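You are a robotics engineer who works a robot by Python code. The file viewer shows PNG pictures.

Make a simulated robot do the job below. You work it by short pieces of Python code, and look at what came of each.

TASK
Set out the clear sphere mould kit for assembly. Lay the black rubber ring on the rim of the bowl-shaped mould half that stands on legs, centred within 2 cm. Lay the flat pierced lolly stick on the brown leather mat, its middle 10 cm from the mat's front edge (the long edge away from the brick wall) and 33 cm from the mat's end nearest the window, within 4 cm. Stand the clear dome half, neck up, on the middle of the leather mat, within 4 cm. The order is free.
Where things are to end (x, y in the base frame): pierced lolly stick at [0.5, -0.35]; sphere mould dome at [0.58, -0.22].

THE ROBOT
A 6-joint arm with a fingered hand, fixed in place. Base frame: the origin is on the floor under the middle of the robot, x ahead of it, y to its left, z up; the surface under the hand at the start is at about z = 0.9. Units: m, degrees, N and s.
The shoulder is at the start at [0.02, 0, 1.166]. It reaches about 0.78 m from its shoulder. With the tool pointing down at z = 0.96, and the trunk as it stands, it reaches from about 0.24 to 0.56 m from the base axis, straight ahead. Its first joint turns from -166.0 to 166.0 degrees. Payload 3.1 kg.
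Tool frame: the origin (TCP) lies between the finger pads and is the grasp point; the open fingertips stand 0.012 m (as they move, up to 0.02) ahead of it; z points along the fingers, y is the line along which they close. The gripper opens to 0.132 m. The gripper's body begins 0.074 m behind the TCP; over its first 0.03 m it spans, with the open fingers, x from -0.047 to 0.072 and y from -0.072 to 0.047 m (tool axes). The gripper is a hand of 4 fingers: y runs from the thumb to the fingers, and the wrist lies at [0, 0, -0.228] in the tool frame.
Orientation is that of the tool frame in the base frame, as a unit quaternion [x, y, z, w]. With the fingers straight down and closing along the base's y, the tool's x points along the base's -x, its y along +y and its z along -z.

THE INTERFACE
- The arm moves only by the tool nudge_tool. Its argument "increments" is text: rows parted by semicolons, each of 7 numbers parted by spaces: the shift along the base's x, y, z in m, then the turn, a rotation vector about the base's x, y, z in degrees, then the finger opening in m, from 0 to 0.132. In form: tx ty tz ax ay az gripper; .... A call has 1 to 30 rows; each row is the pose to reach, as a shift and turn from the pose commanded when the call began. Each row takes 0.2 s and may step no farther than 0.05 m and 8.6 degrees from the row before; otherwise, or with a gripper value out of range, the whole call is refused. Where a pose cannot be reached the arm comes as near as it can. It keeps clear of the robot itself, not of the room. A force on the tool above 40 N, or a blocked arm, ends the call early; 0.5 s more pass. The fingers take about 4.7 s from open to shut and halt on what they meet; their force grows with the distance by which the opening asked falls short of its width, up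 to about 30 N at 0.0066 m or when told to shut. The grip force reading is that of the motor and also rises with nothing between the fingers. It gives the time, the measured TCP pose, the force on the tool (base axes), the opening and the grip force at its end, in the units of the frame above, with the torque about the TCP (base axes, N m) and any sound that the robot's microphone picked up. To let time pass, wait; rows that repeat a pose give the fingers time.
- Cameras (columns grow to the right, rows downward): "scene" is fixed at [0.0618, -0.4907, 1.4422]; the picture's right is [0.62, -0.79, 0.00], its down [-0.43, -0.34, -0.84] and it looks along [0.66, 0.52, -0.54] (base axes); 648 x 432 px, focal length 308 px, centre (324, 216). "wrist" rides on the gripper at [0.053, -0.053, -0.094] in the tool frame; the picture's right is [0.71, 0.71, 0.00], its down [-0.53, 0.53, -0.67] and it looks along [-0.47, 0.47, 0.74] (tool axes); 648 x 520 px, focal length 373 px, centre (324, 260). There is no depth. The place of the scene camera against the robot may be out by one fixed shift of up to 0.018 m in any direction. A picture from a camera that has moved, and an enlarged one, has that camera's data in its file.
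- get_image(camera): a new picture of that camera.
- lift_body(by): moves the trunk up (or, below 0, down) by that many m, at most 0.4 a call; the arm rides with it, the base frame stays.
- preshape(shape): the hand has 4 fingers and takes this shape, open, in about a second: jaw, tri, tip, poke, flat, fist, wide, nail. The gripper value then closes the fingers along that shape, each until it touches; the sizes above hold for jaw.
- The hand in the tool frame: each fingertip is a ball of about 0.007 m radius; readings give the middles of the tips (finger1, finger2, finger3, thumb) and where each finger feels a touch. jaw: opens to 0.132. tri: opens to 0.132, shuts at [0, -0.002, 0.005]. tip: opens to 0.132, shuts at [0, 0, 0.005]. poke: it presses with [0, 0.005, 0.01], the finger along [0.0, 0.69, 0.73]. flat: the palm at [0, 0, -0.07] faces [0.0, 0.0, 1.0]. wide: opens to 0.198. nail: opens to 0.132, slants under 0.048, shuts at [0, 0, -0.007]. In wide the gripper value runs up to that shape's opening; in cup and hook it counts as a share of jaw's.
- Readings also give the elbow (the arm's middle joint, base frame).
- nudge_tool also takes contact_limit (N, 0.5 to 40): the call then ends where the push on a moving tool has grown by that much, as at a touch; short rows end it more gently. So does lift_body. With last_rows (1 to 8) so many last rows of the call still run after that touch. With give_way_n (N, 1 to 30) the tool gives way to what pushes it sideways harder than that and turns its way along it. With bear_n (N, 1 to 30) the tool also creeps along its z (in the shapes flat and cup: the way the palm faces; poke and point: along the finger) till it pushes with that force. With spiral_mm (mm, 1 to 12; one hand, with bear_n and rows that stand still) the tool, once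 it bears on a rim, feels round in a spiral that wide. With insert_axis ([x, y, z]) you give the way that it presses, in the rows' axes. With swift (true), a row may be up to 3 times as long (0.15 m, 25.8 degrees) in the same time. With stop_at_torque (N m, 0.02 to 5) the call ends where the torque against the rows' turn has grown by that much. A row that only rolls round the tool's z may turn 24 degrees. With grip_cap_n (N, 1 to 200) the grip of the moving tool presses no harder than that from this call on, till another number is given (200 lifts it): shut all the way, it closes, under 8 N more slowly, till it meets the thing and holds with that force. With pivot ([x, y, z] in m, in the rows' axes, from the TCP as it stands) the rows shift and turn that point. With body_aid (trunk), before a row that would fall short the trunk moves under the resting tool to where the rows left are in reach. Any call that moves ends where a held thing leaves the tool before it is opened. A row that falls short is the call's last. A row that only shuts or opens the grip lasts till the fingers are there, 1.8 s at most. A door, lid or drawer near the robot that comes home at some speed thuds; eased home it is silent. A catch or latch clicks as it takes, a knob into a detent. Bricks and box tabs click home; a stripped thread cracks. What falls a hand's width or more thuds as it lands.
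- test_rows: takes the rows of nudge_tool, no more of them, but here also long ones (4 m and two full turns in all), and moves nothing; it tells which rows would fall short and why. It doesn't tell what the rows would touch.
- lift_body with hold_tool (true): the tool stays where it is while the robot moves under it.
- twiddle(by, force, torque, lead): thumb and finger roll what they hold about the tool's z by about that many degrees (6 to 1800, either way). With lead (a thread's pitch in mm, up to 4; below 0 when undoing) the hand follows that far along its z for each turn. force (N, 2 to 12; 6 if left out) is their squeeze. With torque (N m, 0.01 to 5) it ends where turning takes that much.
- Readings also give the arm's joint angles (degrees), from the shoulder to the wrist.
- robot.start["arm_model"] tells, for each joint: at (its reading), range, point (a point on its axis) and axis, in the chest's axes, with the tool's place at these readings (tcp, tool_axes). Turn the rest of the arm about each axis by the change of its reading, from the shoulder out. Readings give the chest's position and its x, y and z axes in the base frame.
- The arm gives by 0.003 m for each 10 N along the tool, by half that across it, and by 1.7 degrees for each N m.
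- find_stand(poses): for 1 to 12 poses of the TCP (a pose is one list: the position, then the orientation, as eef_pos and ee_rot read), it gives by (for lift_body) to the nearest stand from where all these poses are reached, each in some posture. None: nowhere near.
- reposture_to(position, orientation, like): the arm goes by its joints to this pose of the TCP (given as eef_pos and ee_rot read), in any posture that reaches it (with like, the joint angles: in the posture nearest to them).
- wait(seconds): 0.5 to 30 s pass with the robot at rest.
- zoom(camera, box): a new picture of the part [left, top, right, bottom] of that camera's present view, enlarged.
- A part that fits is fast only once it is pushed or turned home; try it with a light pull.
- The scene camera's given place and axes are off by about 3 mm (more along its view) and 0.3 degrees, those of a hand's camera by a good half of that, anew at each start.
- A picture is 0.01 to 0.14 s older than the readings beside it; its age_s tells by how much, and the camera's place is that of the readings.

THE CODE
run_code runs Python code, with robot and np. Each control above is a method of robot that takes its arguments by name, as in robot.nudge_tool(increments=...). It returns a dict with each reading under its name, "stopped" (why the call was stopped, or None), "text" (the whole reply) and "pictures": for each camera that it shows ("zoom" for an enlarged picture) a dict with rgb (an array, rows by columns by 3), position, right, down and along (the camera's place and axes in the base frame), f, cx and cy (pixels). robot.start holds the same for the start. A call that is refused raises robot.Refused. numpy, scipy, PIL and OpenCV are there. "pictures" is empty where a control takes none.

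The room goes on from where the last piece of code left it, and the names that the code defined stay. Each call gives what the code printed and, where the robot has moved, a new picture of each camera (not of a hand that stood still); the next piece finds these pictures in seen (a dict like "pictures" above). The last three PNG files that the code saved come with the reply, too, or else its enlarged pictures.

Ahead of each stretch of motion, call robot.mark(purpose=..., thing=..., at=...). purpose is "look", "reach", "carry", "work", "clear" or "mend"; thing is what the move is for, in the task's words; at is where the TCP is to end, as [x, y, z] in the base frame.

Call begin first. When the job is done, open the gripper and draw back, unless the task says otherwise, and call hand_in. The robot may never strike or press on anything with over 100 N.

Request:
begin()

```text
The code runs in /workdir/runs/start0.
clock: 0.0
eef_pos: [0.4247, 0.1617, 1.2195]
ee_rot: [0.0, 1.0, -0.001, -0.001]
force: [-0.5, -0.8, 0.4]
wrist_torque: [-0.01, 0.04, -0.02]
opening: 0.1321
finger_force: 0.0
shape: jaw
fingertips: [[0.0719, -0.0005, 0.0046], [-0.0012, 0.0719, 0.0054], [-0.0719, 0.001, 0.005], [0.0, -0.0727, 0.0048]]
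joint angles: [-21.6, 30.9, 0.0, 52.3, 0.0, 96.8, -68.4]
elbow: [0.1788, 0.0635, 1.3831]
trunk travel left (down, up): [-0.29, 0.095]
chest position: [0.0004, 0.0016, 1.1646]
chest axes: [[1.0, 0.0, -0.0012], [0.0, 1.0, -0.0011], [0.0012, 0.0011, 1.0]]
at 0 s; pictures: scene, wrist
```

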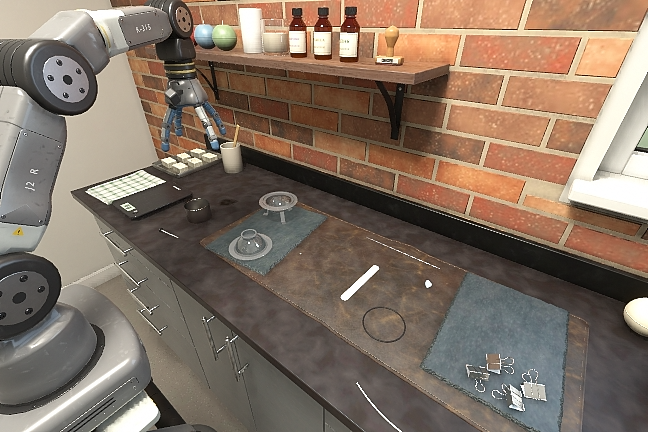

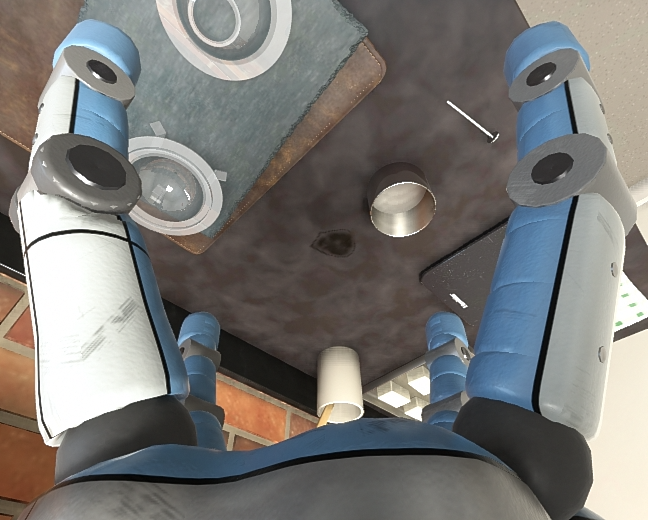

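```python
from PIL import Image
print({k:v for k,v in robot.start.items() if k not in ('pictures','text')})
for c,p in robot.start['pictures'].items():
    print(c,{k:v for k,v in p.items() if k!='rgb'})
z1=robot.zoom(camera='scene',box=[200,170,350,290])['pictures']['zoom']
z2=robot.zoom(camera='scene',box=[320,225,470,355])['pictures']['zoom']
z3=robot.zoom(camera='scene',box=[324,216,648,432])['pictures']['zoom']
for i,z in enumerate([z1,z2,z3]):
    print(z['rgb'].shape,{k:v for k,v in z.items() if k!='rgb'})
    Image.fromarray(z['rgb']).save(f'z{i}.png')
```

```text
{'stopped': None, 'clock': 0.0, 'eef_pos': [0.4247, 0.1617, 1.2195], 'ee_rot': [0.0, 1.0, -0.001, -0.001], 'force': [-0.5, -0.8, 0.4], 'wrist_torque': [-0.01, 0.04, -0.02], 'opening': 0.1321, 'finger_force': 0.0, 'shape': 'jaw', 'fingertips': [[0.0719, -0.0005, 0.0046], [-0.0012, 0.0719, 0.0054], [-0.0719, 0.001, 0.005], [0.0, -0.0727, 0.0048]], 'joint angles': [-21.6, 30.9, 0.0, 52.3, 0.0, 96.8, -68.4], 'elbow': [0.1788, 0.0635, 1.3831], 'trunk travel left (down, up)': [-0.29, 0.095], 'chest position': [0.0004, 0.0016, 1.1646], 'chest axes': [[1.0, 0.0, -0.0012], [0.0, 1.0, -0.0011], [0.0012, 0.0011, 1.0]], 'arm_model': {'at': [-21.63, 30.86, 0.0, 52.29, 0.0, 96.85, -68.36], 'range': [[-164.0, 164.0], [-84.0, 118.0], [0.0, 0.0], [2.0, 147.0], [-164.0, 164.0], [-115.0, 115.0], [-172.0, 172.0]], 'point': [[0.0188, -0.0012, -0.1504], [0.0187, -0.0013, 0.0007], [0.0579, 0.0142, 0.0715], [0.1762, 0.061, 0.2195], [0.2522, 0.0911, 0.2633], [0.4219, 0.1584, 0.2856], [0.4219, 0.1585, 0.2156]], 'axis': [[0.0012, 0.0011, -1.0], [-0.3687, 0.9296, 0.0006], [0.0, 0.0, 0.0], [-0.3687, 0.9296, 0.0006], [0.9228, 0.3659, 0.1208], [-0.3687, 0.9296, 0.0006], [0.0012, 0.0011, -1.0]], 'slides': [False, False, False, False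, False, False, False], 'tcp': [0.4221, 0.1587, 0.0577], 'tool_axes': [[-1.0, 0.0001, -0.0012], [0.0001, 1.0, 0.0011], [0.0012, 0.0011, -1.0]]}}
scene {'position': array([ 0.0618, -0.4907,  1.4422]), 'right': array([ 0.6191, -0.7853,  0.    ]), 'down': array([-0.4264, -0.3361, -0.8397]), 'along': array([ 0.6595,  0.5199, -0.543 ]), 'f': 307.9, 'cx': 324.0, 'cy': 216.0, 'age_s': 0.048}
wrist {'position': array([0.3694, 0.1091, 1.314 ]), 'right': array([-7.075e-01,  7.067e-01, -5.000e-04]), 'down': array([0.5266, 0.5276, 0.6666]), 'along': array([ 0.4714,  0.4714, -0.7454]), 'f': 373.1, 'cx': 324.0, 'cy': 260.0, 'age_s': 0.035}
(432, 648, 3) {'position': array([ 0.0618, -0.4907,  1.4422]), 'right': array([ 0.6191, -0.7853,  0.    ]), 'down': array([-0.4264, -0.3361, -0.8397]), 'along': array([ 0.6595,  0.5199, -0.543 ]), 'f': 1108.6, 'cx': 500.4, 'cy': 165.6, 'age_s': 0.048}
(432, 648, 3) {'position': array([ 0.0618, -0.4907,  1.4422]), 'right': array([ 0.6191, -0.7853,  0.    ]), 'down': array([-0.4264, -0.3361, -0.8397]), 'along': array([ 0.6595,  0.5199, -0.543 ]), 'f': 1023.3, 'cx': 88.1, 'cy': -29.9, 'age_s': 0.048}
(432, 648, 3) {'position': array([ 0.0618, -0.4907,  1.4422]), 'right': array([ 0.6191, -0.7853,  0.    ]), 'down': array([-0.4264, -0.3361, -0.8397]), 'along': array([ 0.6595,  0.5199, -0.543 ]), 'f': 615.9, 'cx': 0.0, 'cy': 0.0, 'age_s': 0.048}
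at 0 s; pictures: z0.png, z1.png, z2.png
```

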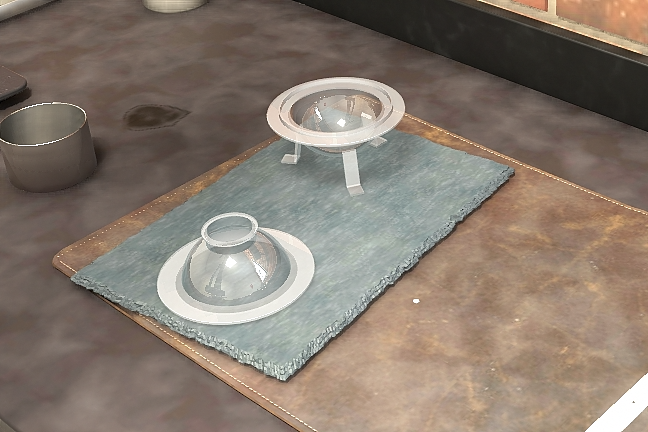

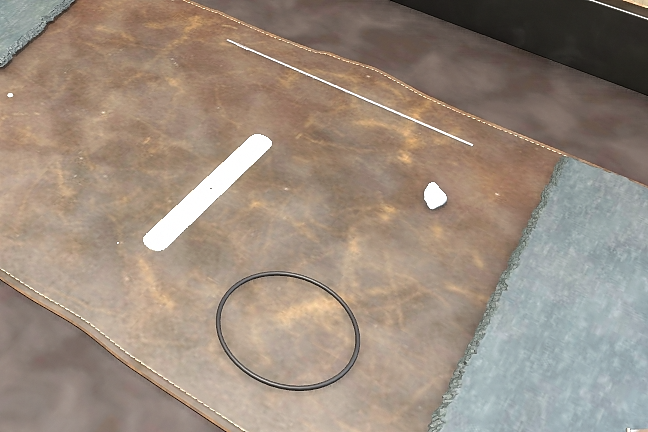

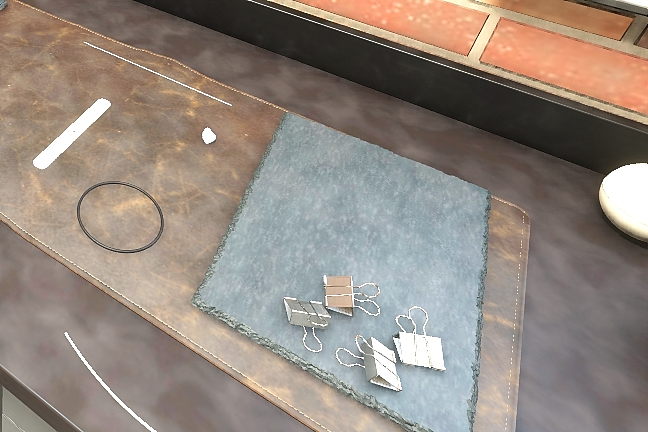

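```python
def ray(p,u,v):
    d=np.array(p['along'])+np.array(p['right'])*(u-p['cx'])/p['f']+np.array(p['down'])*(v-p['cy'])/p['f']
    return np.array(p['position']),d/np.linalg.norm(d)
def onz(p,u,v,z):
    o,d=ray(p,u,v); return o+d*(z-o[2])/d[2]
def proj(p,X):
    X=np.array(X,float)-p['position']; a=X@p['along']
    return np.stack([p['cx']+p['f']*(X@p['right'])/a,p['cy']+p['f']*(X@p['down'])/a],-1)
def tri(*obs):
    A=np.zeros((3,3));b=np.zeros(3)
    rs=[ray(*o) for o in obs]
    for o,d in rs:
        M=np.eye(3)-np.outer(d,d);A+=M;b+=M@o
    X=np.linalg.solve(A,b)
    return X,[np.linalg.norm(np.cross(X-o,d)) for o,d in rs]
np.set_printoptions(precision=4,suppress=True)
S=robot.start['pictures']['scene'];W0=robot.start['pictures']['wrist']
print('stick',onz(z2,152,243,.903),onz(z2,262,139,.903),onz(z2,211,188,.903))
print('ring',[onz(z2,*q,.904) for q in [(218,322),(359,340),(278,272),(300,389)]])
print('mat corners',onz(z1,52,262,.903),onz(z3,531,210,.903),onz(S,585,432,.9))
print('pebble',onz(z2,435,197,.905),'wire',onz(z2,228,41,.903),onz(z2,472,145,.903))
print('slate R',onz(z3,193,303,.905),onz(z3,287,113,.91),onz(z3,490,192,.91))
print('slate L',onz(z1,285,379,.903),onz(z1,514,172,.91),onz(z1,72,280,.91))
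print('mat corner',tri((z1,52,262),(W0,386,70)))
print('bowl',tri((z1,336,108),(W0,172,186)))
print('neck',tri((z1,229,229),(W0,214,13)))
a=robot.zoom(camera='scene',box=[220,215,292,269])['pictures']['zoom']
b=robot.zoom(camera='scene',box=[245,180,317,230])['pictures']['zoom']
c=robot.zoom(camera='wrist',box=[90,0,390,260])['pictures']['zoom']
for i,z in enumerate([a,b,c]):
    print(z['rgb'].shape,{k:v for k,v in z.items() if k!='rgb'})
    Image.fromarray(z['rgb']).save(f'z{i}.png')
zd,zb,zw=a,b,c
```

```text
stick [ 0.4727 -0.2227  0.903 ] [ 0.6111 -0.2289  0.903 ] [ 0.5422 -0.2262  0.903 ]
ring [array([ 0.4445, -0.2936,  0.904 ]), array([ 0.4873, -0.3696,  0.904 ]), array([ 0.5033, -0.3035,  0.904 ]), array([ 0.4339, -0.3574,  0.904 ])]
mat corners [0.3874 0.2168 0.903 ] [ 0.7431 -0.6674  0.903 ] [ 0.4857 -0.6734  0.9   ]
pebble [ 0.6326 -0.3587  0.905 ] wire [ 0.7027 -0.1416  0.903 ] [ 0.705  -0.3589  0.903 ]
slate R [ 0.4235 -0.4298  0.905 ] [ 0.7259 -0.4202  0.91  ] [ 0.7358 -0.6293  0.91  ]
slate L [ 0.4116 -0.0256  0.903 ] [0.7075 0.0031 0.91  ] [0.3798 0.1759 0.91  ]
mat corner (array([0.4003, 0.2369, 0.8864]), [np.float64(0.003291595501260213), np.float64(0.0032915955012602837)])
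bowl (array([0.6327, 0.1411, 0.9599]), [np.float64(0.0008916228629140233), np.float64(0.000891622862914043)])
neck (array([0.4671, 0.0842, 0.9517]), [np.float64(0.003604185206130249), np.float64(0.0036041852061303036)])
(432, 648, 3) {'position': array([ 0.0618, -0.4907,  1.4422]), 'right': array([ 0.6191, -0.7853,  0.    ]), 'down': array([-0.4264, -0.3361, -0.8397]), 'along': array([ 0.6595,  0.5199, -0.543 ]), 'f': 2463.5, 'cx': 868.0, 'cy': 8.0, 'age_s': 0.048}
(432, 648, 3) {'position': array([ 0.0618, -0.4907,  1.4422]), 'right': array([ 0.6191, -0.7853,  0.    ]), 'down': array([-0.4264, -0.3361, -0.8397]), 'along': array([ 0.6595,  0.5199, -0.543 ]), 'f': 2660.5, 'cx': 695.5, 'cy': 311.0, 'age_s': 0.048}
(520, 648, 3) {'position': array([0.3694, 0.1091, 1.314 ]), 'right': array([-0.7075,  0.7067, -0.0005]), 'down': array([0.5266, 0.5276, 0.6666]), 'along': array([ 0.4714,  0.4714, -0.7454]), 'f': 746.1, 'cx': 492.0, 'cy': 520.0, 'age_s': 0.035}
at 0 s; pictures: z0.png, z1.png, z2.png
```

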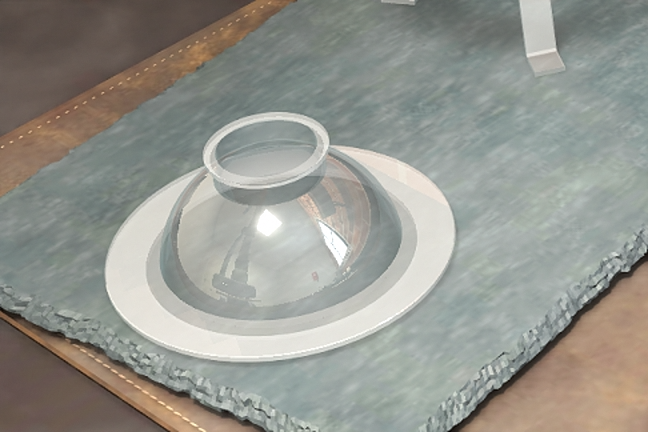

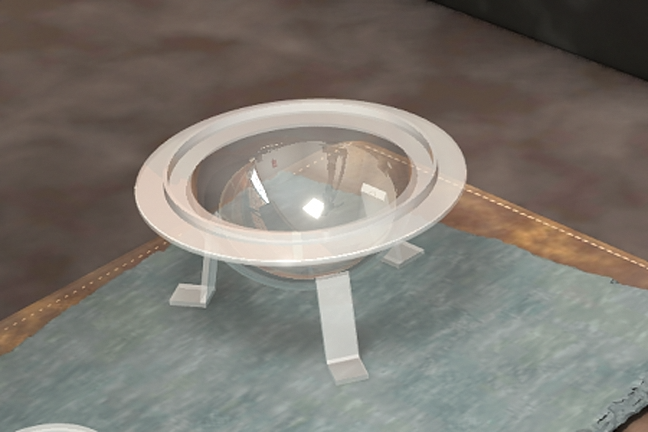

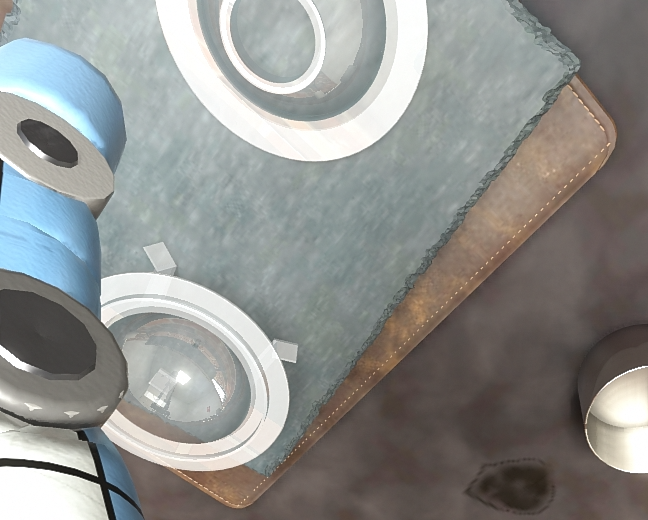

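```python
from scipy.optimize import least_squares
from scipy.spatial.transform import Rotation as Rot
import cv2
def sh(p,s):
    q=dict(p);q['position']=np.array(p['position'])+s;return q
bowl_s=[(135,194),(467,174),(300,98),(305,265),(200,251),(400,242),(200,121),(400,110),(150,226),(450,208)]
bowl_w=[(140,272),(289,395),(200,471),(250,319),(200,285),(260,453),(150,462),(110,437)]
dome_s=[(105,270),(456,228),(262,360),(150,334),(400,310),(340,345),(400,162),(150,197),(440,193)]
dome_w=[(315,161),(156,5),(428,20),(400,116),(250,146),(200,100),(360,152),(172,55)]
neck_s=[(203,156),(330,143),(268,112),(265,188),(225,181),(310,174),(225,124),(310,119)]
neck_w=[(219,20),(326,45),(283,94),(240,72),(312,82),(311,0)]
def res(x):
    s=x[:3];r=[]
    for k,(ps,pw,zs) in enumerate([(bowl_s,bowl_w,zb),(dome_s,dome_w,zd),(neck_s,neck_w,zd)]):
        c=x[3+4*k:6+4*k];R=x[6+4*k]
        for q in ps: r.append(np.linalg.norm(onz(sh(zs,s),*q,c[2])-c)-R)
        for q in pw: r.append(np.linalg.norm(onz(zw,*q,c[2])-c)-R)
    r+= [x[7]-x[11],x[8]-x[12]]
    r+=list(s*0.01)
    r.append((x[9]-0.912)*0.2)
    return np.array(r)
o=least_squares(res,[0,0,0,.63,.14,.96,.06,.467,.084,.912,.06,.467,.084,.955,.02])
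print(o.x[:3],o.x[3:].reshape(3,4),np.abs(o.fun).max())
print('mat corners wrist',onz(zw,617,140,.903),onz(zw,238,507,.903))
print('mat edges wrist',onz(zw,590,88,.903),onz(zw,560,215,.903),onz(zw,300,459,.903),onz(zw,200,490,.903))
s0=o.x[:3]
print('stick',onz(sh(z2,s0),152,243,.905),onz(sh(z2,s0),262,139,.905),onz(sh(z2,s0),211,188,.905))
zr=robot.zoom(camera='scene',box=[345,298,426,352])['pictures']['zoom']
zs_=robot.zoom(camera='scene',box=[322,256,403,310])['pictures']['zoom']
Image.fromarray(zr['rgb']).save('z0.png');Image.fromarray(zs_['rgb']).save('z1.png')
zh=robot.zoom(camera='scene',box=[135,80,255,160])['pictures']['zoom'];Image.fromarray(zh['rgb']).save('z2.png')
```

```text
[ 0.0009 -0.0103  0.0136] [[0.6396 0.1381 0.9659 0.0608]
 [0.4722 0.0851 0.9134 0.0603]
 [0.472  0.0849 0.9557 0.0216]] 0.0013855096627152438
mat corners wrist [0.4015 0.2307 0.903 ] [0.7512 0.2294 0.903 ]
mat edges wrist [0.3961 0.2031 0.903 ] [0.4468 0.2384 0.903 ] [0.6831 0.2357 0.903 ] [0.7565 0.2015 0.903 ]
stick [ 0.4825 -0.2272  0.905 ] [ 0.6239 -0.2335  0.905 ] [ 0.5535 -0.2308  0.905 ]
at 0 s; pictures: z0.png, z1.png, z2.png
```

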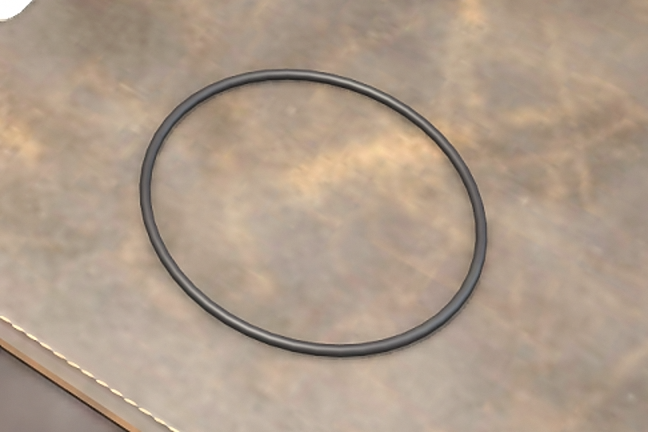

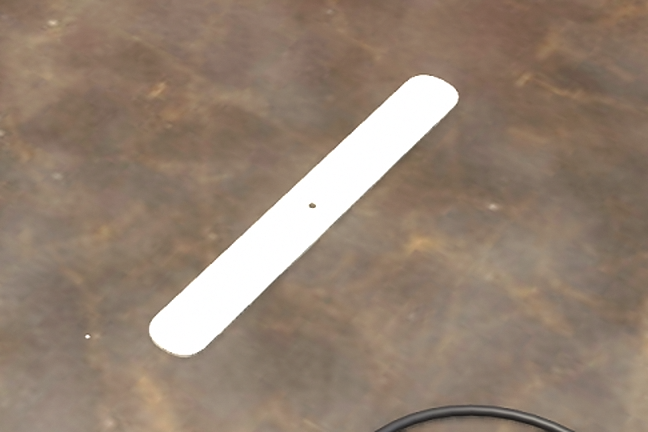

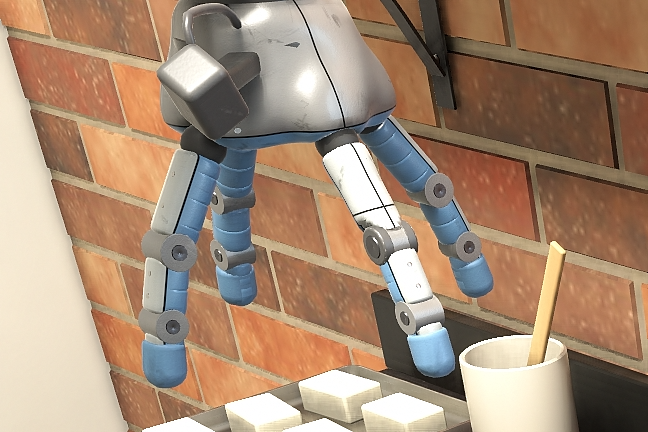

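```python
def tips(r):
    return np.array(r['eef_pos'])+Rot.from_quat(r['ee_rot']).apply(r['fingertips'])
T=tips(robot.start)
print(proj(zh,T)); print(proj(sh(zh,s0),T))
ring_s=[(146,190),(290,75),(481,232),(338,350),(190,102),(400,108),(455,305),(200,298),(160,250),(455,166),(270,339),(410,338)]
def fitc(P):
    P=np.array(P)[:,:2]
    A=np.c_[2*P,np.ones(len(P))];x=np.linalg.lstsq(A,(P**2).sum(1),rcond=None)[0]
    R=np.sqrt(x[2]+x[0]**2+x[1]**2);return x[:2],R,np.abs(np.linalg.norm(P-x[:2],axis=1)-R).max()
print(fitc([onz(sh(zr,s0),*q,.9045) for q in ring_s]))
print('cord',11/zr['f']*0.70)
R0=Rot.from_quat([0,1,0,0])
def ori(yaw,lean=0,az=0):
    # yaw about z from the start; lean: fingers point outward along azimuth az
    a=np.radians(az);ax=np.array([np.sin(a),-np.cos(a),0])
    return Rot.from_rotvec(ax*np.radians(lean))*Rot.from_euler('z',yaw,degrees=True)*R0
print(ori(0,20,0).apply([0,0,1]))
def fs(p,R):
    r=robot.find_stand(poses=[list(map(float,p))+list(map(float,R.as_quat()))]);return r['text']
print(fs([.437,-.315,.905],ori(-125)))
for l in (0,6,8,10,12,14):
    print(l,fs([.597,.129,.97],ori(-78,l,12)))
for l in (0,3,6,9,12):
    print('stick mid',l,fs([.553,-.231,.905],ori(0,l,0)))
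for l in (10,12,14,16,18):
    print('dome',l,fs([.58,-.22,.945],ori(0,l,-21)))
```

```text
[[177.2749 346.9299]
 [249.6612 269.5987]
 [479.9104 260.7667]
 [443.3541 337.175 ]]
[[171.078  374.9328]
 [243.007  295.6348]
 [469.6681 286.6174]
 [432.4664 364.9397]]
(array([ 0.4784, -0.3364]), np.float64(0.044060769994296235), np.float64(0.0008700781306838073))
cord 0.0031256342601989036
[ 0.342   0.     -0.9397]
by: None
0 by: None
6 by: None
8 by: None
10 by: None
12 by: None
14 by: None
stick mid 0 by: None
stick mid 3 by: None
stick mid 6 by: None
stick mid 9 by: None
stick mid 12 by: None
dome 10 by: None
dome 12 by: None
dome 14 by: None
dome 16 by: None
dome 18 by: None
at 0 s; pictures: scene, wrist
```

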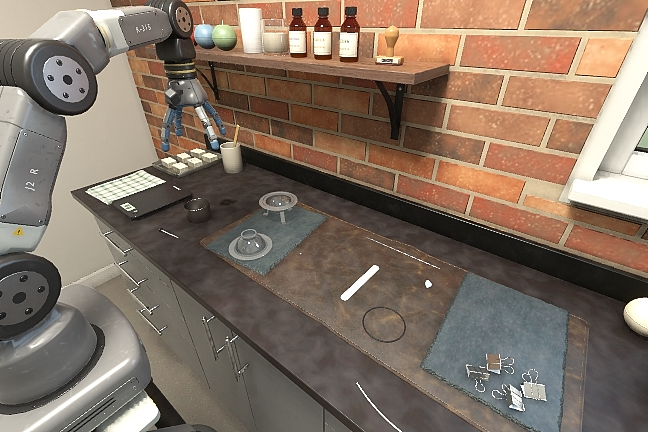

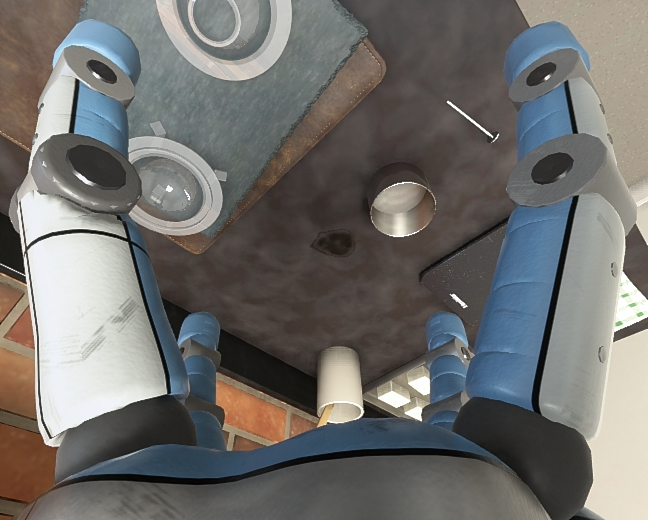

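```python
cmdP=np.array(robot.start['eef_pos']);cmdR=Rot.from_quat(robot.start['ee_rot'])
def row(p,R,g):
    d=np.array(p)-cmdP;rv=(R*cmdR.inv()).as_rotvec(degrees=True)
    return ' '.join(f'{v:.5f}' for v in [*d,*rv,g])
def tr(p,R):
    return robot.test_rows(increments=row(p,R,0.05))['text']
print(tr([.442,-.311,.905],ori(-125)))
for l in (0,8,12,14,16):
    print(l,tr([.597,.129,.97],ori(-78,l,12)))
for l in (0,6,9,12):
    print('stick mid',l,tr([.553,-.231,.905],ori(0,l,0)))
for l in (12,14,16,18,20):
    print('dome',l,tr([.58,-.22,.945],ori(0,l,-21)))
```

```text
every row is in reach
fingertips at the last pose, as now bent (base frame): [[0.482, -0.254, 0.902], [0.5, -0.354, 0.902], [0.4, -0.372, 0.902], [0.381, -0.271, 0.902]]
0 would fall short: row 1 (row 1: the arm is stretched; short by 0.098 m and 25.0 degrees; no clear posture reaches the last pose from here; it does with the tool turned by [6.0, -29.0, 0.0] degrees about the base axes; with body_aid the robot looks for a place from which the rows are in reach)
fingertips at the last pose, as now bent (base frame): [[0.581, 0.198, 0.967], [0.666, 0.142, 0.967], [0.611, 0.057, 0.967], [0.524, 0.112, 0.967]]
8 would fall short: row 1 (row 1: the arm is stretched; short by 0.021 m and 5.0 degrees; no clear posture reaches the last pose from here; it does with the tool turned by [3.0, -15.0, 0.0] degrees about the base axes; with body_aid the robot looks for a place from which the rows are in reach)
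fingertips at the last pose, as now bent (base frame): [[0.582, 0.198, 0.967], [0.666, 0.142, 0.977], [0.611, 0.057, 0.967], [0.526, 0.112, 0.957]]
12 every row is in reach
fingertips at the last pose, as now bent (base frame): [[0.582, 0.198, 0.967], [0.666, 0.142, 0.983], [0.612, 0.057, 0.968], [0.527, 0.113, 0.952]]
14 every row is in reach
fingertips at the last pose, as now bent (base frame): [[0.582, 0.198, 0.967], [0.665, 0.142, 0.985], [0.612, 0.057, 0.968], [0.528, 0.113, 0.95]]
16 every row is in reach
fingertips at the last pose, as now bent (base frame): [[0.582, 0.198, 0.967], [0.665, 0.142, 0.987], [0.612, 0.057, 0.968], [0.529, 0.113, 0.947]]
stick mid 0 would fall short: row 1 (row 1: the arm is stretched; short by 0.058 m and 0.0 degrees; no clear posture reaches the last pose from here; it does with the tool turned by [0.0, -30.0, 0.0] degrees about the base axes; with body_aid the robot looks for a place from which the rows are in reach)
fingertips at the last pose, as now bent (base frame): [[0.48, -0.233, 0.902], [0.552, -0.161, 0.902], [0.624, -0.233, 0.902], [0.552, -0.306, 0.902]]
stick mid 6 would fall short: row 1 (row 1: the arm is stretched; short by 0.017 m and 0.0 degrees; no clear posture reaches the last pose from here; it does with the tool turned by [0.0, -15.0, 0.0] degrees about the base axes; with body_aid the robot looks for a place from which the rows are in reach)
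fingertips at the last pose, as now bent (base frame): [[0.481, -0.233, 0.895], [0.552, -0.161, 0.902], [0.624, -0.233, 0.91], [0.552, -0.306, 0.902]]
stick mid 9 every row is in reach
fingertips at the last pose, as now bent (base frame): [[0.482, -0.233, 0.891], [0.553, -0.161, 0.902], [0.624, -0.233, 0.914], [0.553, -0.306, 0.902]]
stick mid 12 every row is in reach
fingertips at the last pose, as now bent (base frame): [[0.483, -0.233, 0.887], [0.553, -0.161, 0.903], [0.623, -0.233, 0.918], [0.553, -0.306, 0.902]]
dome 12 would fall short: row 1 (row 1: the arm is stretched; short by 0.005 m and 0.0 degrees; no clear posture reaches the last pose from here; it does with the tool turned by [0.0, -15.0, 1.0] degrees about the base axes; with body_aid the robot looks for a place from which the rows are in reach)
fingertips at the last pose, as now bent (base frame): [[0.509, -0.223, 0.928], [0.58, -0.15, 0.937], [0.65, -0.221, 0.957], [0.579, -0.295, 0.948]]
dome 14 every row is in reach
fingertips at the last pose, as now bent (base frame): [[0.51, -0.223, 0.926], [0.581, -0.15, 0.936], [0.65, -0.221, 0.959], [0.579, -0.295, 0.949]]
dome 16 every row is in reach
fingertips at the last pose, as now bent (base frame): [[0.511, -0.223, 0.924], [0.581, -0.15, 0.936], [0.65, -0.221, 0.961], [0.579, -0.295, 0.95]]
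dome 18 every row is in reach
fingertips at the last pose, as now bent (base frame): [[0.511, -0.223, 0.922], [0.581, -0.151, 0.935], [0.649, -0.221, 0.963], [0.579, -0.295, 0.95]]
dome 20 every row is in reach
fingertips at the last pose, as now bent (base frame): [[0.512, -0.224, 0.919], [0.582, -0.151, 0.934], [0.649, -0.221, 0.966], [0.579, -0.295, 0.951]]
at 0 s; pictures: scene, wrist
```

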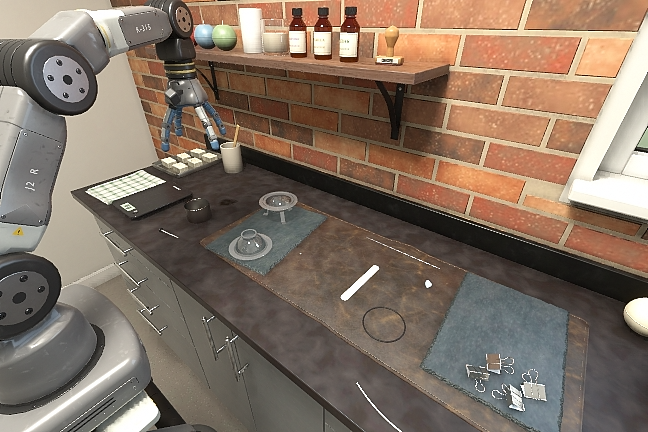

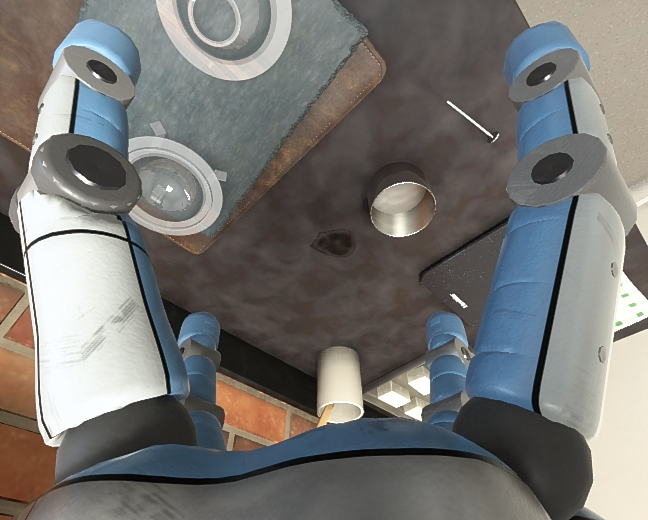

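```python
from scipy.spatial.transform import Slerp
from scipy.interpolate import PchipInterpolator
cmdG=0.132
def show(r):
    print({k:r[k] for k in r if k not in ('pictures','text','chest axes','chest position','elbow')})
def path(wps,R,g,n=None,vmax=0.04,wmax=8.0,gs=(0,1),rs=(0,1),bez=True):
    # bezier through control points from cmdP; eased
    C=[cmdP]+[np.array(w,float) for w in wps]
    def B(t):
        Q=list(C)
        while len(Q)>1: Q=[a*(1-t)+b*t for a,b in zip(Q[:-1],Q[1:])]
        return Q[0]
    sl=Slerp([0,1],Rot.concatenate([cmdR,R]))
    for N in ([n] if n else range(2,31)):
        t=np.arange(0,N+1)/N; s=0.25*t+0.75*(3*t**2-2*t**3)
        P=np.array([B(x) for x in s]);Rs=sl(np.clip((s-rs[0])/(rs[1]-rs[0]),0,1))
        dv=np.linalg.norm(np.diff(P,axis=0),axis=1).max();dw=np.degrees((Rs[1:]*Rs[:-1].inv()).magnitude()).max()
        if dv<=vmax and dw<=wmax: break
    G=cmdG+(g-cmdG)*np.clip((t-gs[0])/(gs[1]-gs[0]),0,1)
    return [(P[i],Rs[i],G[i]) for i in range(1,N+1)]
def rows(pl): return '; '.join(row(*x) for x in pl)
def go(pl,**kw):
    global cmdP,cmdR,cmdG,last
    r=robot.nudge_tool(increments=rows(pl),**kw);last=r
    cmdP,cmdR,cmdG=np.array(pl[-1][0]),pl[-1][1],pl[-1][2]
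    if r['stopped'] or 'bear_n' in kw: cmdP=np.array(r['eef_pos'])
    show(r);return r
robot.mark(purpose='reach',thing='black rubber ring',at=[.442,-.311,.903])
r=robot.preshape(shape='nail');show(r)
pl=path([[.44,-.25,1.12],[.442,-.311,.965]],ori(-125),0.016,gs=(0,0.7))
print(len(pl),robot.test_rows(increments=rows(pl))['text'])
r=go(pl)
```

```text
{'stopped': None, 'clock': 0.9, 'eef_pos': [0.4245, 0.1619, 1.2191], 'ee_rot': [0.0, 1.0, -0.001, -0.001], 'force': [0.0, 0.5, 0.6], 'wrist_torque': [-0.03, 0.03, 0.01], 'opening': 0.1322, 'finger_force': 0.0, 'shape': 'nail', 'fingertips': [[0.094, -0.0005, -0.0078], [-0.0012, 0.0719, 0.0054], [-0.0944, 0.0001, -0.0079], [0.0, -0.0727, 0.0048]], 'joint angles': [-21.7, 30.9, 0.0, 52.3, 0.0, 96.9, -68.3], 'trunk travel left (down, up)': [-0.29, 0.095]}
22 every row is in reach
fingertips at the last pose, as now bent (base frame): [[0.495, -0.236, 0.975], [0.5, -0.354, 0.962], [0.387, -0.39, 0.975], [0.381, -0.271, 0.962]]
{'stopped': None, 'clock': 6.5, 'eef_pos': [0.4416, -0.3122, 0.9677], 'ee_rot': [0.888, 0.46, -0.003, -0.001], 'force': [-0.2, 0.1, 0.5], 'wrist_torque': [0.01, 0.04, -0.04], 'opening': 0.0164, 'finger_force': 0.0, 'shape': 'nail', 'fingertips': [[0.0932, 0.0004, -0.0056], [0.0002, 0.0132, -0.0071], [-0.0934, 0.0008, -0.0072], [-0.0003, -0.0154, -0.007]], 'joint angles': [36.6, 62.5, 0.0, 48.6, -0.2, 69.0, -1.3], "joints allow a turn about the tool's z of": [170.0, -170.0], 'trunk travel left (down, up)': [-0.29, 0.095]}
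at 7 s; pictures: scene, wrist
```

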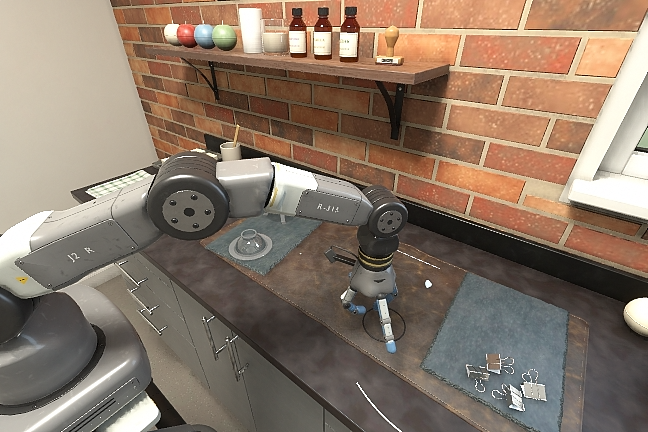

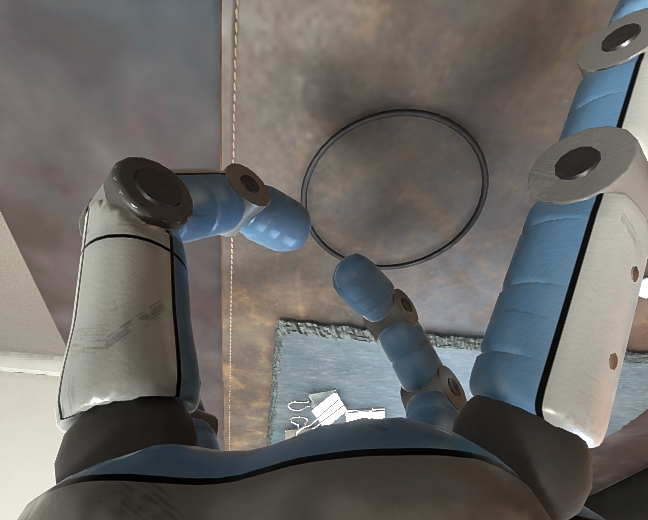

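```python
W1=seen['wrist'];S1=seen['scene']
a=robot.zoom(camera='wrist',box=[270,90,520,290])['pictures']['zoom']
b=robot.zoom(camera='wrist',box=[230,170,420,322])['pictures']['zoom']
c=robot.zoom(camera='scene',box=[320,280,434,356])['pictures']['zoom']
for i,z in enumerate([a,b,c]):
    print(z['rgb'].shape,{k:v for k,v in z.items() if k!='rgb'})
    Image.fromarray(z['rgb']).save(f'z{i}.png')
wr1=a
```

```text
(520, 648, 3) {'position': array([ 0.4282, -0.2373,  1.0609]), 'right': array([ 0.9853,  0.1708, -0.0066]), 'down': array([ 0.1314, -0.7321,  0.6684]), 'along': array([ 0.1093, -0.6595, -0.7438]), 'f': 966.9, 'cx': 140.0, 'cy': 441.4, 'age_s': 0.024}
(520, 648, 3) {'position': array([ 0.4282, -0.2373,  1.0609]), 'right': array([ 0.9853,  0.1708, -0.0066]), 'down': array([ 0.1314, -0.7321,  0.6684]), 'along': array([ 0.1093, -0.6595, -0.7438]), 'f': 1272.3, 'cx': 320.6, 'cy': 307.7, 'age_s': 0.024}
(432, 648, 3) {'position': array([ 0.0618, -0.4907,  1.4422]), 'right': array([ 0.6191, -0.7853,  0.    ]), 'down': array([-0.4264, -0.3361, -0.8397]), 'along': array([ 0.6595,  0.5199, -0.543 ]), 'f': 1750.4, 'cx': 22.7, 'cy': -363.8, 'age_s': 0.037}
at 7 s; pictures: z0.png, z1.png, z2.png
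```

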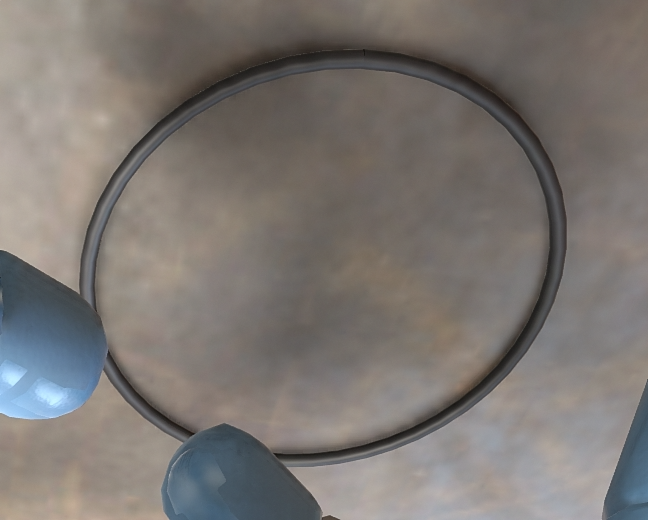

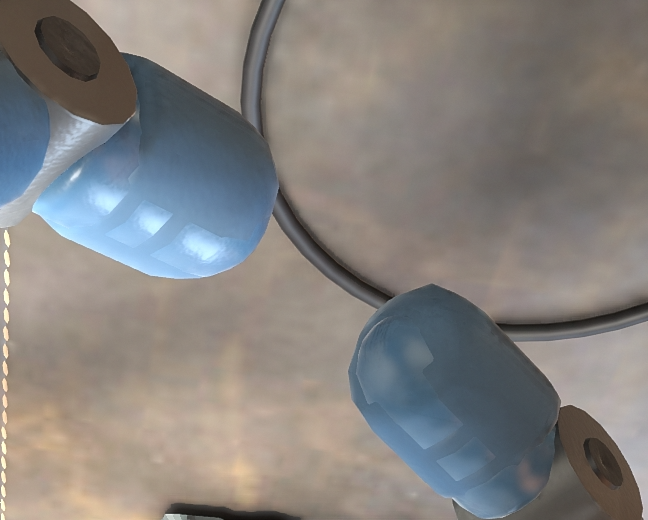

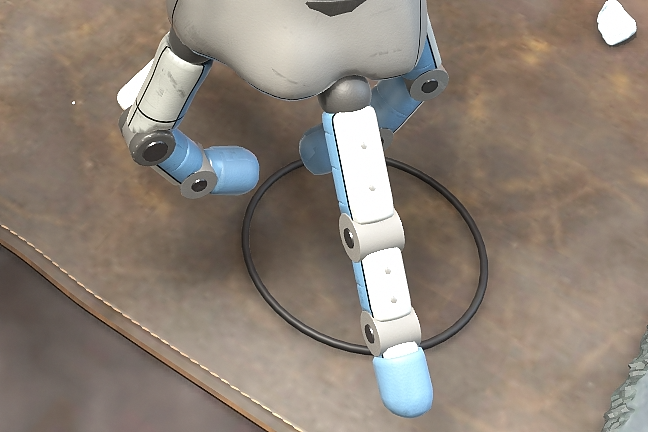

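```python
ring_w=[(87,280),(350,59),(558,230),(310,460),(150,141),(230,85),(480,94),(535,150),(520,348),(430,426),(140,405),(105,205)]
for z in (.901,.903,.9045,.906,.908):
    print(z,fitc([onz(wr1,*q,z) for q in ring_w]),fitc([onz(sh(zr,s0),*q,z) for q in ring_s]))
print('slate corner',onz(W1,279,320,.903),onz(W1,480,338,.903))
print('mat edge',onz(W1,222,20,.903),onz(W1,222,400,.903))
print('stick end',[onz(sh(zs_,s0),*q,.905) for q in [(150,325),(165,348),(200,349),(412,77),(445,80),(458,100),(312,205)]])
print(tips(last))
```

```text
0.901 (array([ 0.4791, -0.3343]), np.float64(0.04501374378013903), np.float64(0.00011607088806048216)) (array([ 0.4811, -0.3353]), np.float64(0.044340472913560795), np.float64(0.0008756014883825256))
0.903 (array([ 0.4784, -0.3331]), np.float64(0.044450720093081146), np.float64(0.00011461909459007519)) (array([ 0.4796, -0.3359]), np.float64(0.04418064267397958), np.float64(0.0008724452839814004))
0.9045 (array([ 0.4779, -0.3321]), np.float64(0.04402845232779056), np.float64(0.0001135302494855786)) (array([ 0.4784, -0.3364]), np.float64(0.044060769994296235), np.float64(0.0008700781306838073))
0.906 (array([ 0.4775, -0.3312]), np.float64(0.04360618456249707), np.float64(0.00011244140438233796)) (array([ 0.4773, -0.3368]), np.float64(0.043940897314610115), np.float64(0.0008677109773834804))
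0.908 (array([ 0.4768, -0.33  ]), np.float64(0.043043160875439766), np.float64(0.00011098961091181997)) (array([ 0.4758, -0.3374]), np.float64(0.043781067075029684), np.float64(0.0008645547729837846))
slate corner [ 0.4311 -0.4355  0.903 ] [ 0.571  -0.4301  0.903 ]
mat edge [ 0.3952 -0.269   0.903 ] [ 0.3926 -0.5526  0.903 ]
stick end [array([ 0.4826, -0.22  ,  0.905 ]), array([ 0.4782, -0.2285,  0.905 ]), array([ 0.4842, -0.2367,  0.905 ]), array([ 0.6233, -0.2253,  0.905 ]), array([ 0.6288, -0.2346,  0.905 ]), array([ 0.623 , -0.2427,  0.905 ]), array([ 0.5533, -0.231 ,  0.905 ])]
[[ 0.4957 -0.2363  0.9729]
 [ 0.4525 -0.3196  0.9747]
 [ 0.3884 -0.3889  0.9753]
 [ 0.4289 -0.3036  0.9748]]
at 7 s; pictures: none, as the robot has not moved
```

```python
off=np.array(last['eef_pos'])-cmdP;print(off)
tgt=np.array([.437,-.3203,.910])
robot.mark(purpose='reach',thing='black rubber ring',at=[.437,-.320,.903])
pl=path([tgt-off+[0,0,.03],tgt-off],ori(-107),0.013,n=7,rs=(0,.75),gs=(0,.1))
r=go(pl);print(tips(r))
b=robot.zoom(camera='wrist',box=[230,150,450,326])['pictures']['zoom']
c=robot.zoom(camera='scene',box=[310,290,424,366])['pictures']['zoom']
```

```text
[-0.0004 -0.0012  0.0027]
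{'stopped': None, 'clock': 8.3, 'eef_pos': [0.4358, -0.3201, 0.9104], 'ee_rot': [0.803, 0.596, 0.001, 0.001], 'force': [0.5, 0.2, -0.6], 'wrist_torque': [0.04, 0.01, -0.03], 'opening': 0.0129, 'finger_force': 0.1, 'shape': 'nail', 'fingertips': [[0.0917, 0.0001, -0.0062], [-0.0002, 0.0127, -0.006], [-0.0916, 0.0004, -0.0056], [0.0, -0.0135, -0.0072]], 'joint angles': [37.8, 68.9, 0.0, 48.4, 0.0, 62.6, -20.9], "joints allow a turn about the tool's z of": [190.0, -150.0], 'trunk travel left (down, up)': [-0.29, 0.095]}
[[ 0.4624 -0.2324  0.9166]
 [ 0.4479 -0.324   0.9164]
 [ 0.4096 -0.4079  0.916 ]
 [ 0.4229 -0.3162  0.9176]]
at 8 s; pictures: scene, wrist, 053_zoom.png, 054_zoom.png
```

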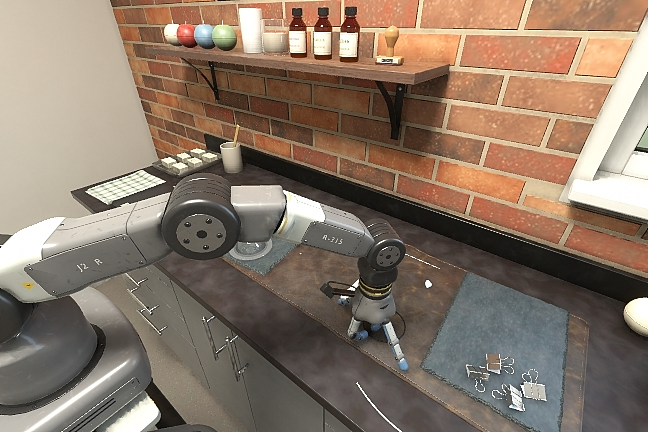

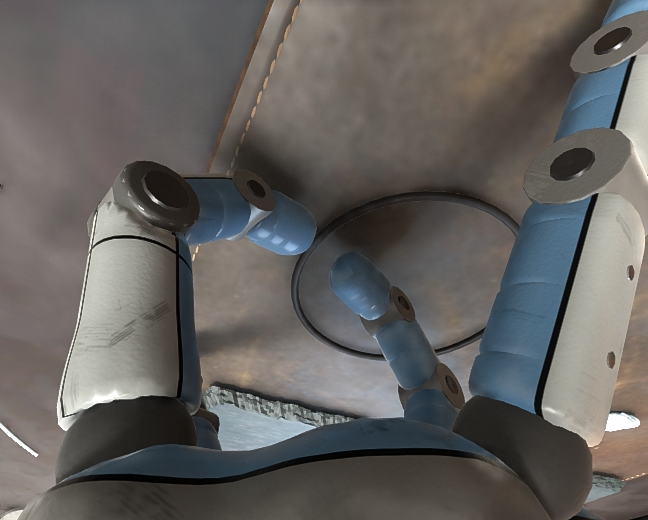

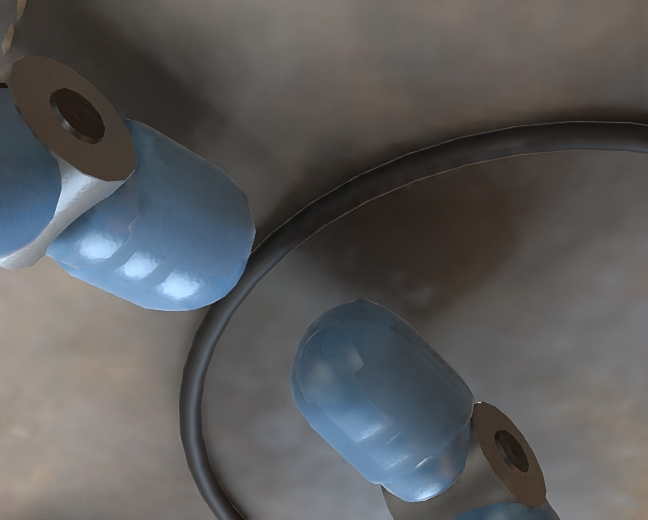

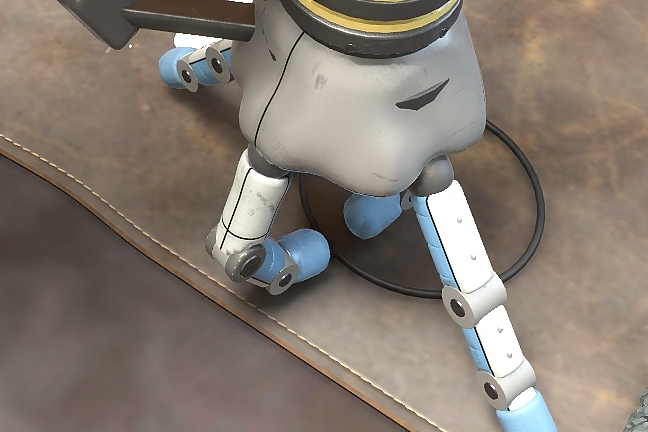

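```python
W2=seen['wrist'];wr2=b
pts2=[(wr2,192,420),(wr2,215,322),(wr2,300,229),(wr2,400,173),(wr2,500,144),(wr2,600,136),(wr2,215,500),(W2,360,354),(W2,460,345),(W2,505,218)]
for z in (.901,.902,.903,.9045,.906):
    print(z,fitc([onz(wr1,*q,z) for q in ring_w]),fitc([onz(*q,z) for q in pts2]))
```

```text
0.901 (array([ 0.4791, -0.3343]), np.float64(0.04501374378013903), np.float64(0.00011607088806048216)) (array([ 0.4808, -0.3352]), np.float64(0.045819689132587785), np.float64(0.0004024549458215912))
0.902 (array([ 0.4787, -0.3337]), np.float64(0.04473223193661204), np.float64(0.00011534499132388742)) (array([ 0.48  , -0.3344]), np.float64(0.04537569989680572), np.float64(0.0003985551885943711))
0.903 (array([ 0.4784, -0.3331]), np.float64(0.044450720093081146), np.float64(0.00011461909459007519)) (array([ 0.4792, -0.3337]), np.float64(0.04493171066102688), np.float64(0.0003946554313655759))
0.9045 (array([ 0.4779, -0.3321]), np.float64(0.04402845232779056), np.float64(0.0001135302494855786)) (array([ 0.478 , -0.3325]), np.float64(0.04426572680735594), np.float64(0.00038880579552490885))
0.906 (array([ 0.4775, -0.3312]), np.float64(0.04360618456249707), np.float64(0.00011244140438233796)) (array([ 0.4768, -0.3313]), np.float64(0.04359974295368573), np.float64(0.0003829561596832773))
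at 8 s; pictures: none, as the robot has not moved
```

```python
r=go([(cmdP,cmdR,cmdG)]*4,bear_n=3);print(tips(r));print(r['text'][:400])
```

```text
{'stopped': None, 'clock': 9.7, 'eef_pos': [0.4345, -0.3206, 0.9044], 'ee_rot': [0.803, 0.596, 0.001, 0.001], 'force': [0.6, 0.7, 0.1], 'mean force': [-0.07, -0.26, 0.22], 'wrist_torque': [-0.01, 0.04, -0.03], 'opening': 0.0129, 'finger_force': 0.0, 'shape': 'nail', 'fingertips': [[0.0917, 0.0001, -0.0062], [-0.0002, 0.0127, -0.006], [-0.0916, 0.0004, -0.0056], [0.0, -0.0135, -0.0072]], 'joint angles': [37.7, 69.6, 0.0, 48.1, 0.0, 62.2, -20.9], "joints allow a turn about the tool's z of": [190.0, -150.0], 'trunk travel left (down, up)': [-0.29, 0.095]}
[[ 0.4611 -0.2329  0.9106]
 [ 0.4466 -0.3245  0.9104]
 [ 0.4083 -0.4084  0.91  ]
 [ 0.4216 -0.3167  0.9116]]
clock: 9.7
eef_pos: [0.4345, -0.3206, 0.9044]
ee_rot: [0.803, 0.596, 0.001, 0.001]
force: [0.6, 0.7, 0.1]
mean force: [-0.07, -0.26, 0.22]
wrist_torque: [-0.01, 0.04, -0.03]
opening: 0.0129
finger_force: 0.0
shape: nail
fingertips: [[0.0917, 0.0001, -0.0062], [-0.0002, 0.0127, -0.006], [-0.0916, 0.0004, -0.0056], [0.0, -0.0135, -0.0072]]
joint angles: [37.7, 69.6, 0.0, 48.1, 0.0, 62.2, -20.9]
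elbo
at 10 s; pictures: scene, wrist
```

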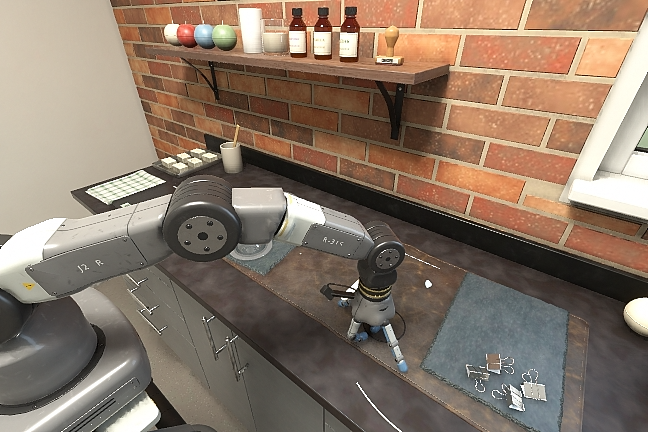

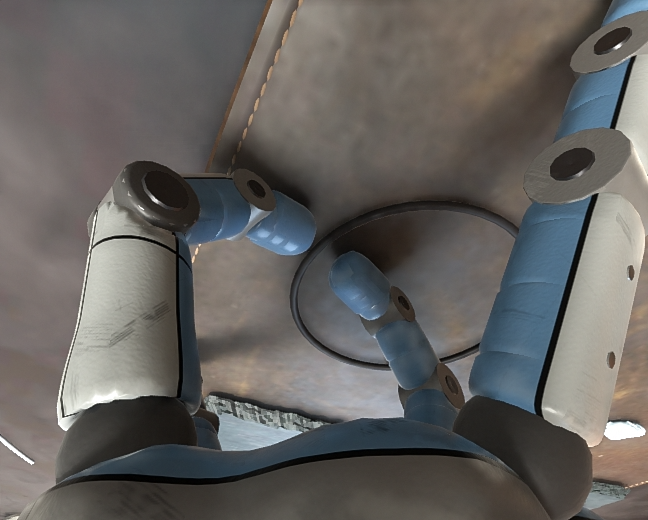

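```python
r=go([(cmdP+[.0012,0,-.0005],cmdR,cmdG)]*4,bear_n=3);print(tips(r))
```

```text
{'stopped': None, 'clock': 11.0, 'eef_pos': [0.4365, -0.3213, 0.902], 'ee_rot': [0.803, 0.596, 0.001, 0.001], 'force': [-0.2, 0.5, 1.8], 'mean force': [0.03, 0.1, 1.65], 'wrist_torque': [0.06, 0.03, -0.04], 'opening': 0.0132, 'finger_force': 0.1, 'shape': 'nail', 'fingertips': [[0.0938, 0.0001, -0.0078], [-0.0002, 0.0127, -0.006], [-0.094, 0.0002, -0.0088], [0.0, -0.0135, -0.0072]], 'touch': [None, [-0.0003, 0.0134, -0.0012], None, [-0.0004, -0.0131, -0.0004]], 'joint angles': [37.7, 70.1, 0.0, 47.6, 0.0, 62.2, -20.8], "joints allow a turn about the tool's z of": [190.0, -150.0], 'trunk travel left (down, up)': [-0.29, 0.095]}
[[ 0.4637 -0.2315  0.9098]
 [ 0.4486 -0.3252  0.908 ]
 [ 0.4094 -0.4113  0.9108]
 [ 0.4236 -0.3174  0.9092]]
at 11 s; pictures: scene, wrist
```

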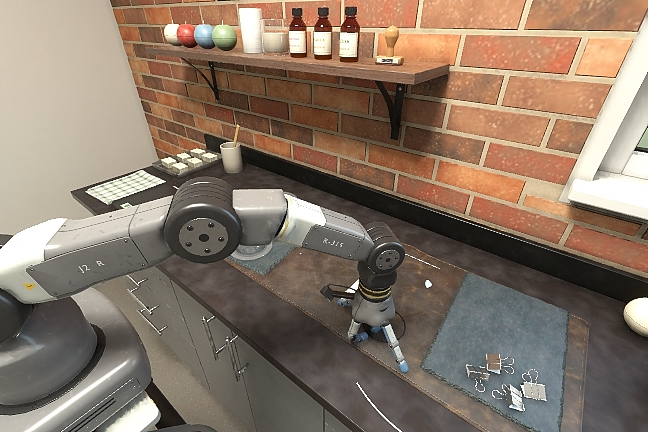

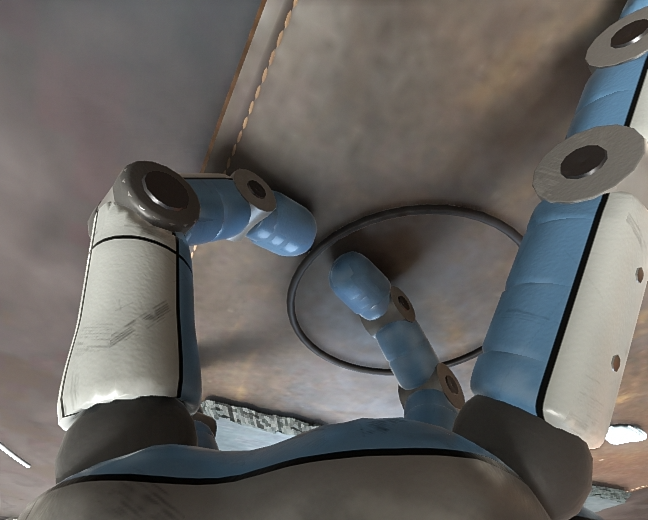

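```python
r=go([(cmdP,cmdR,0.0)]*3,bear_n=3,grip_cap_n=5);print(tips(r))
b=robot.zoom(camera='wrist',box=[230,150,450,326])['pictures']['zoom']
c=robot.zoom(camera='scene',box=[335,300,416,354])['pictures']['zoom']
```

```text
{'stopped': None, 'clock': 12.4, 'eef_pos': [0.4357, -0.3198, 0.9037], 'ee_rot': [0.803, 0.596, 0.001, 0.002], 'force': [-0.3, 0.0, 5.8], 'mean force': [0.24, -0.02, 3.77], 'wrist_torque': [-0.02, 0.01, -0.01], 'opening': 0.0002, 'finger_force': 4.6, 'shape': 'nail', 'fingertips': [[0.0897, -0.0002, -0.0039], [-0.0001, 0.0061, -0.0071], [-0.0899, -0.0003, -0.0038], [0.0007, -0.0051, -0.0069]], 'touch': [[0.0902, -0.0002, 0.0016], [-0.001, 0.001, -0.0025], [-0.0898, -0.0006, 0.0007], [-0.0001, -0.0012, -0.003]], 'joint angles': [37.6, 69.9, 0.0, 47.7, 0.0, 62.3, -20.8], "joints allow a turn about the tool's z of": [190.0, -150.0], 'trunk travel left (down, up)': [-0.29, 0.095]}
[[ 0.4615 -0.2339  0.9075]
 [ 0.4415 -0.3216  0.9108]
 [ 0.4094 -0.4058  0.9076]
 [ 0.431  -0.3176  0.9106]]
at 12 s; pictures: scene, wrist, 061_zoom.png, 062_zoom.png
```

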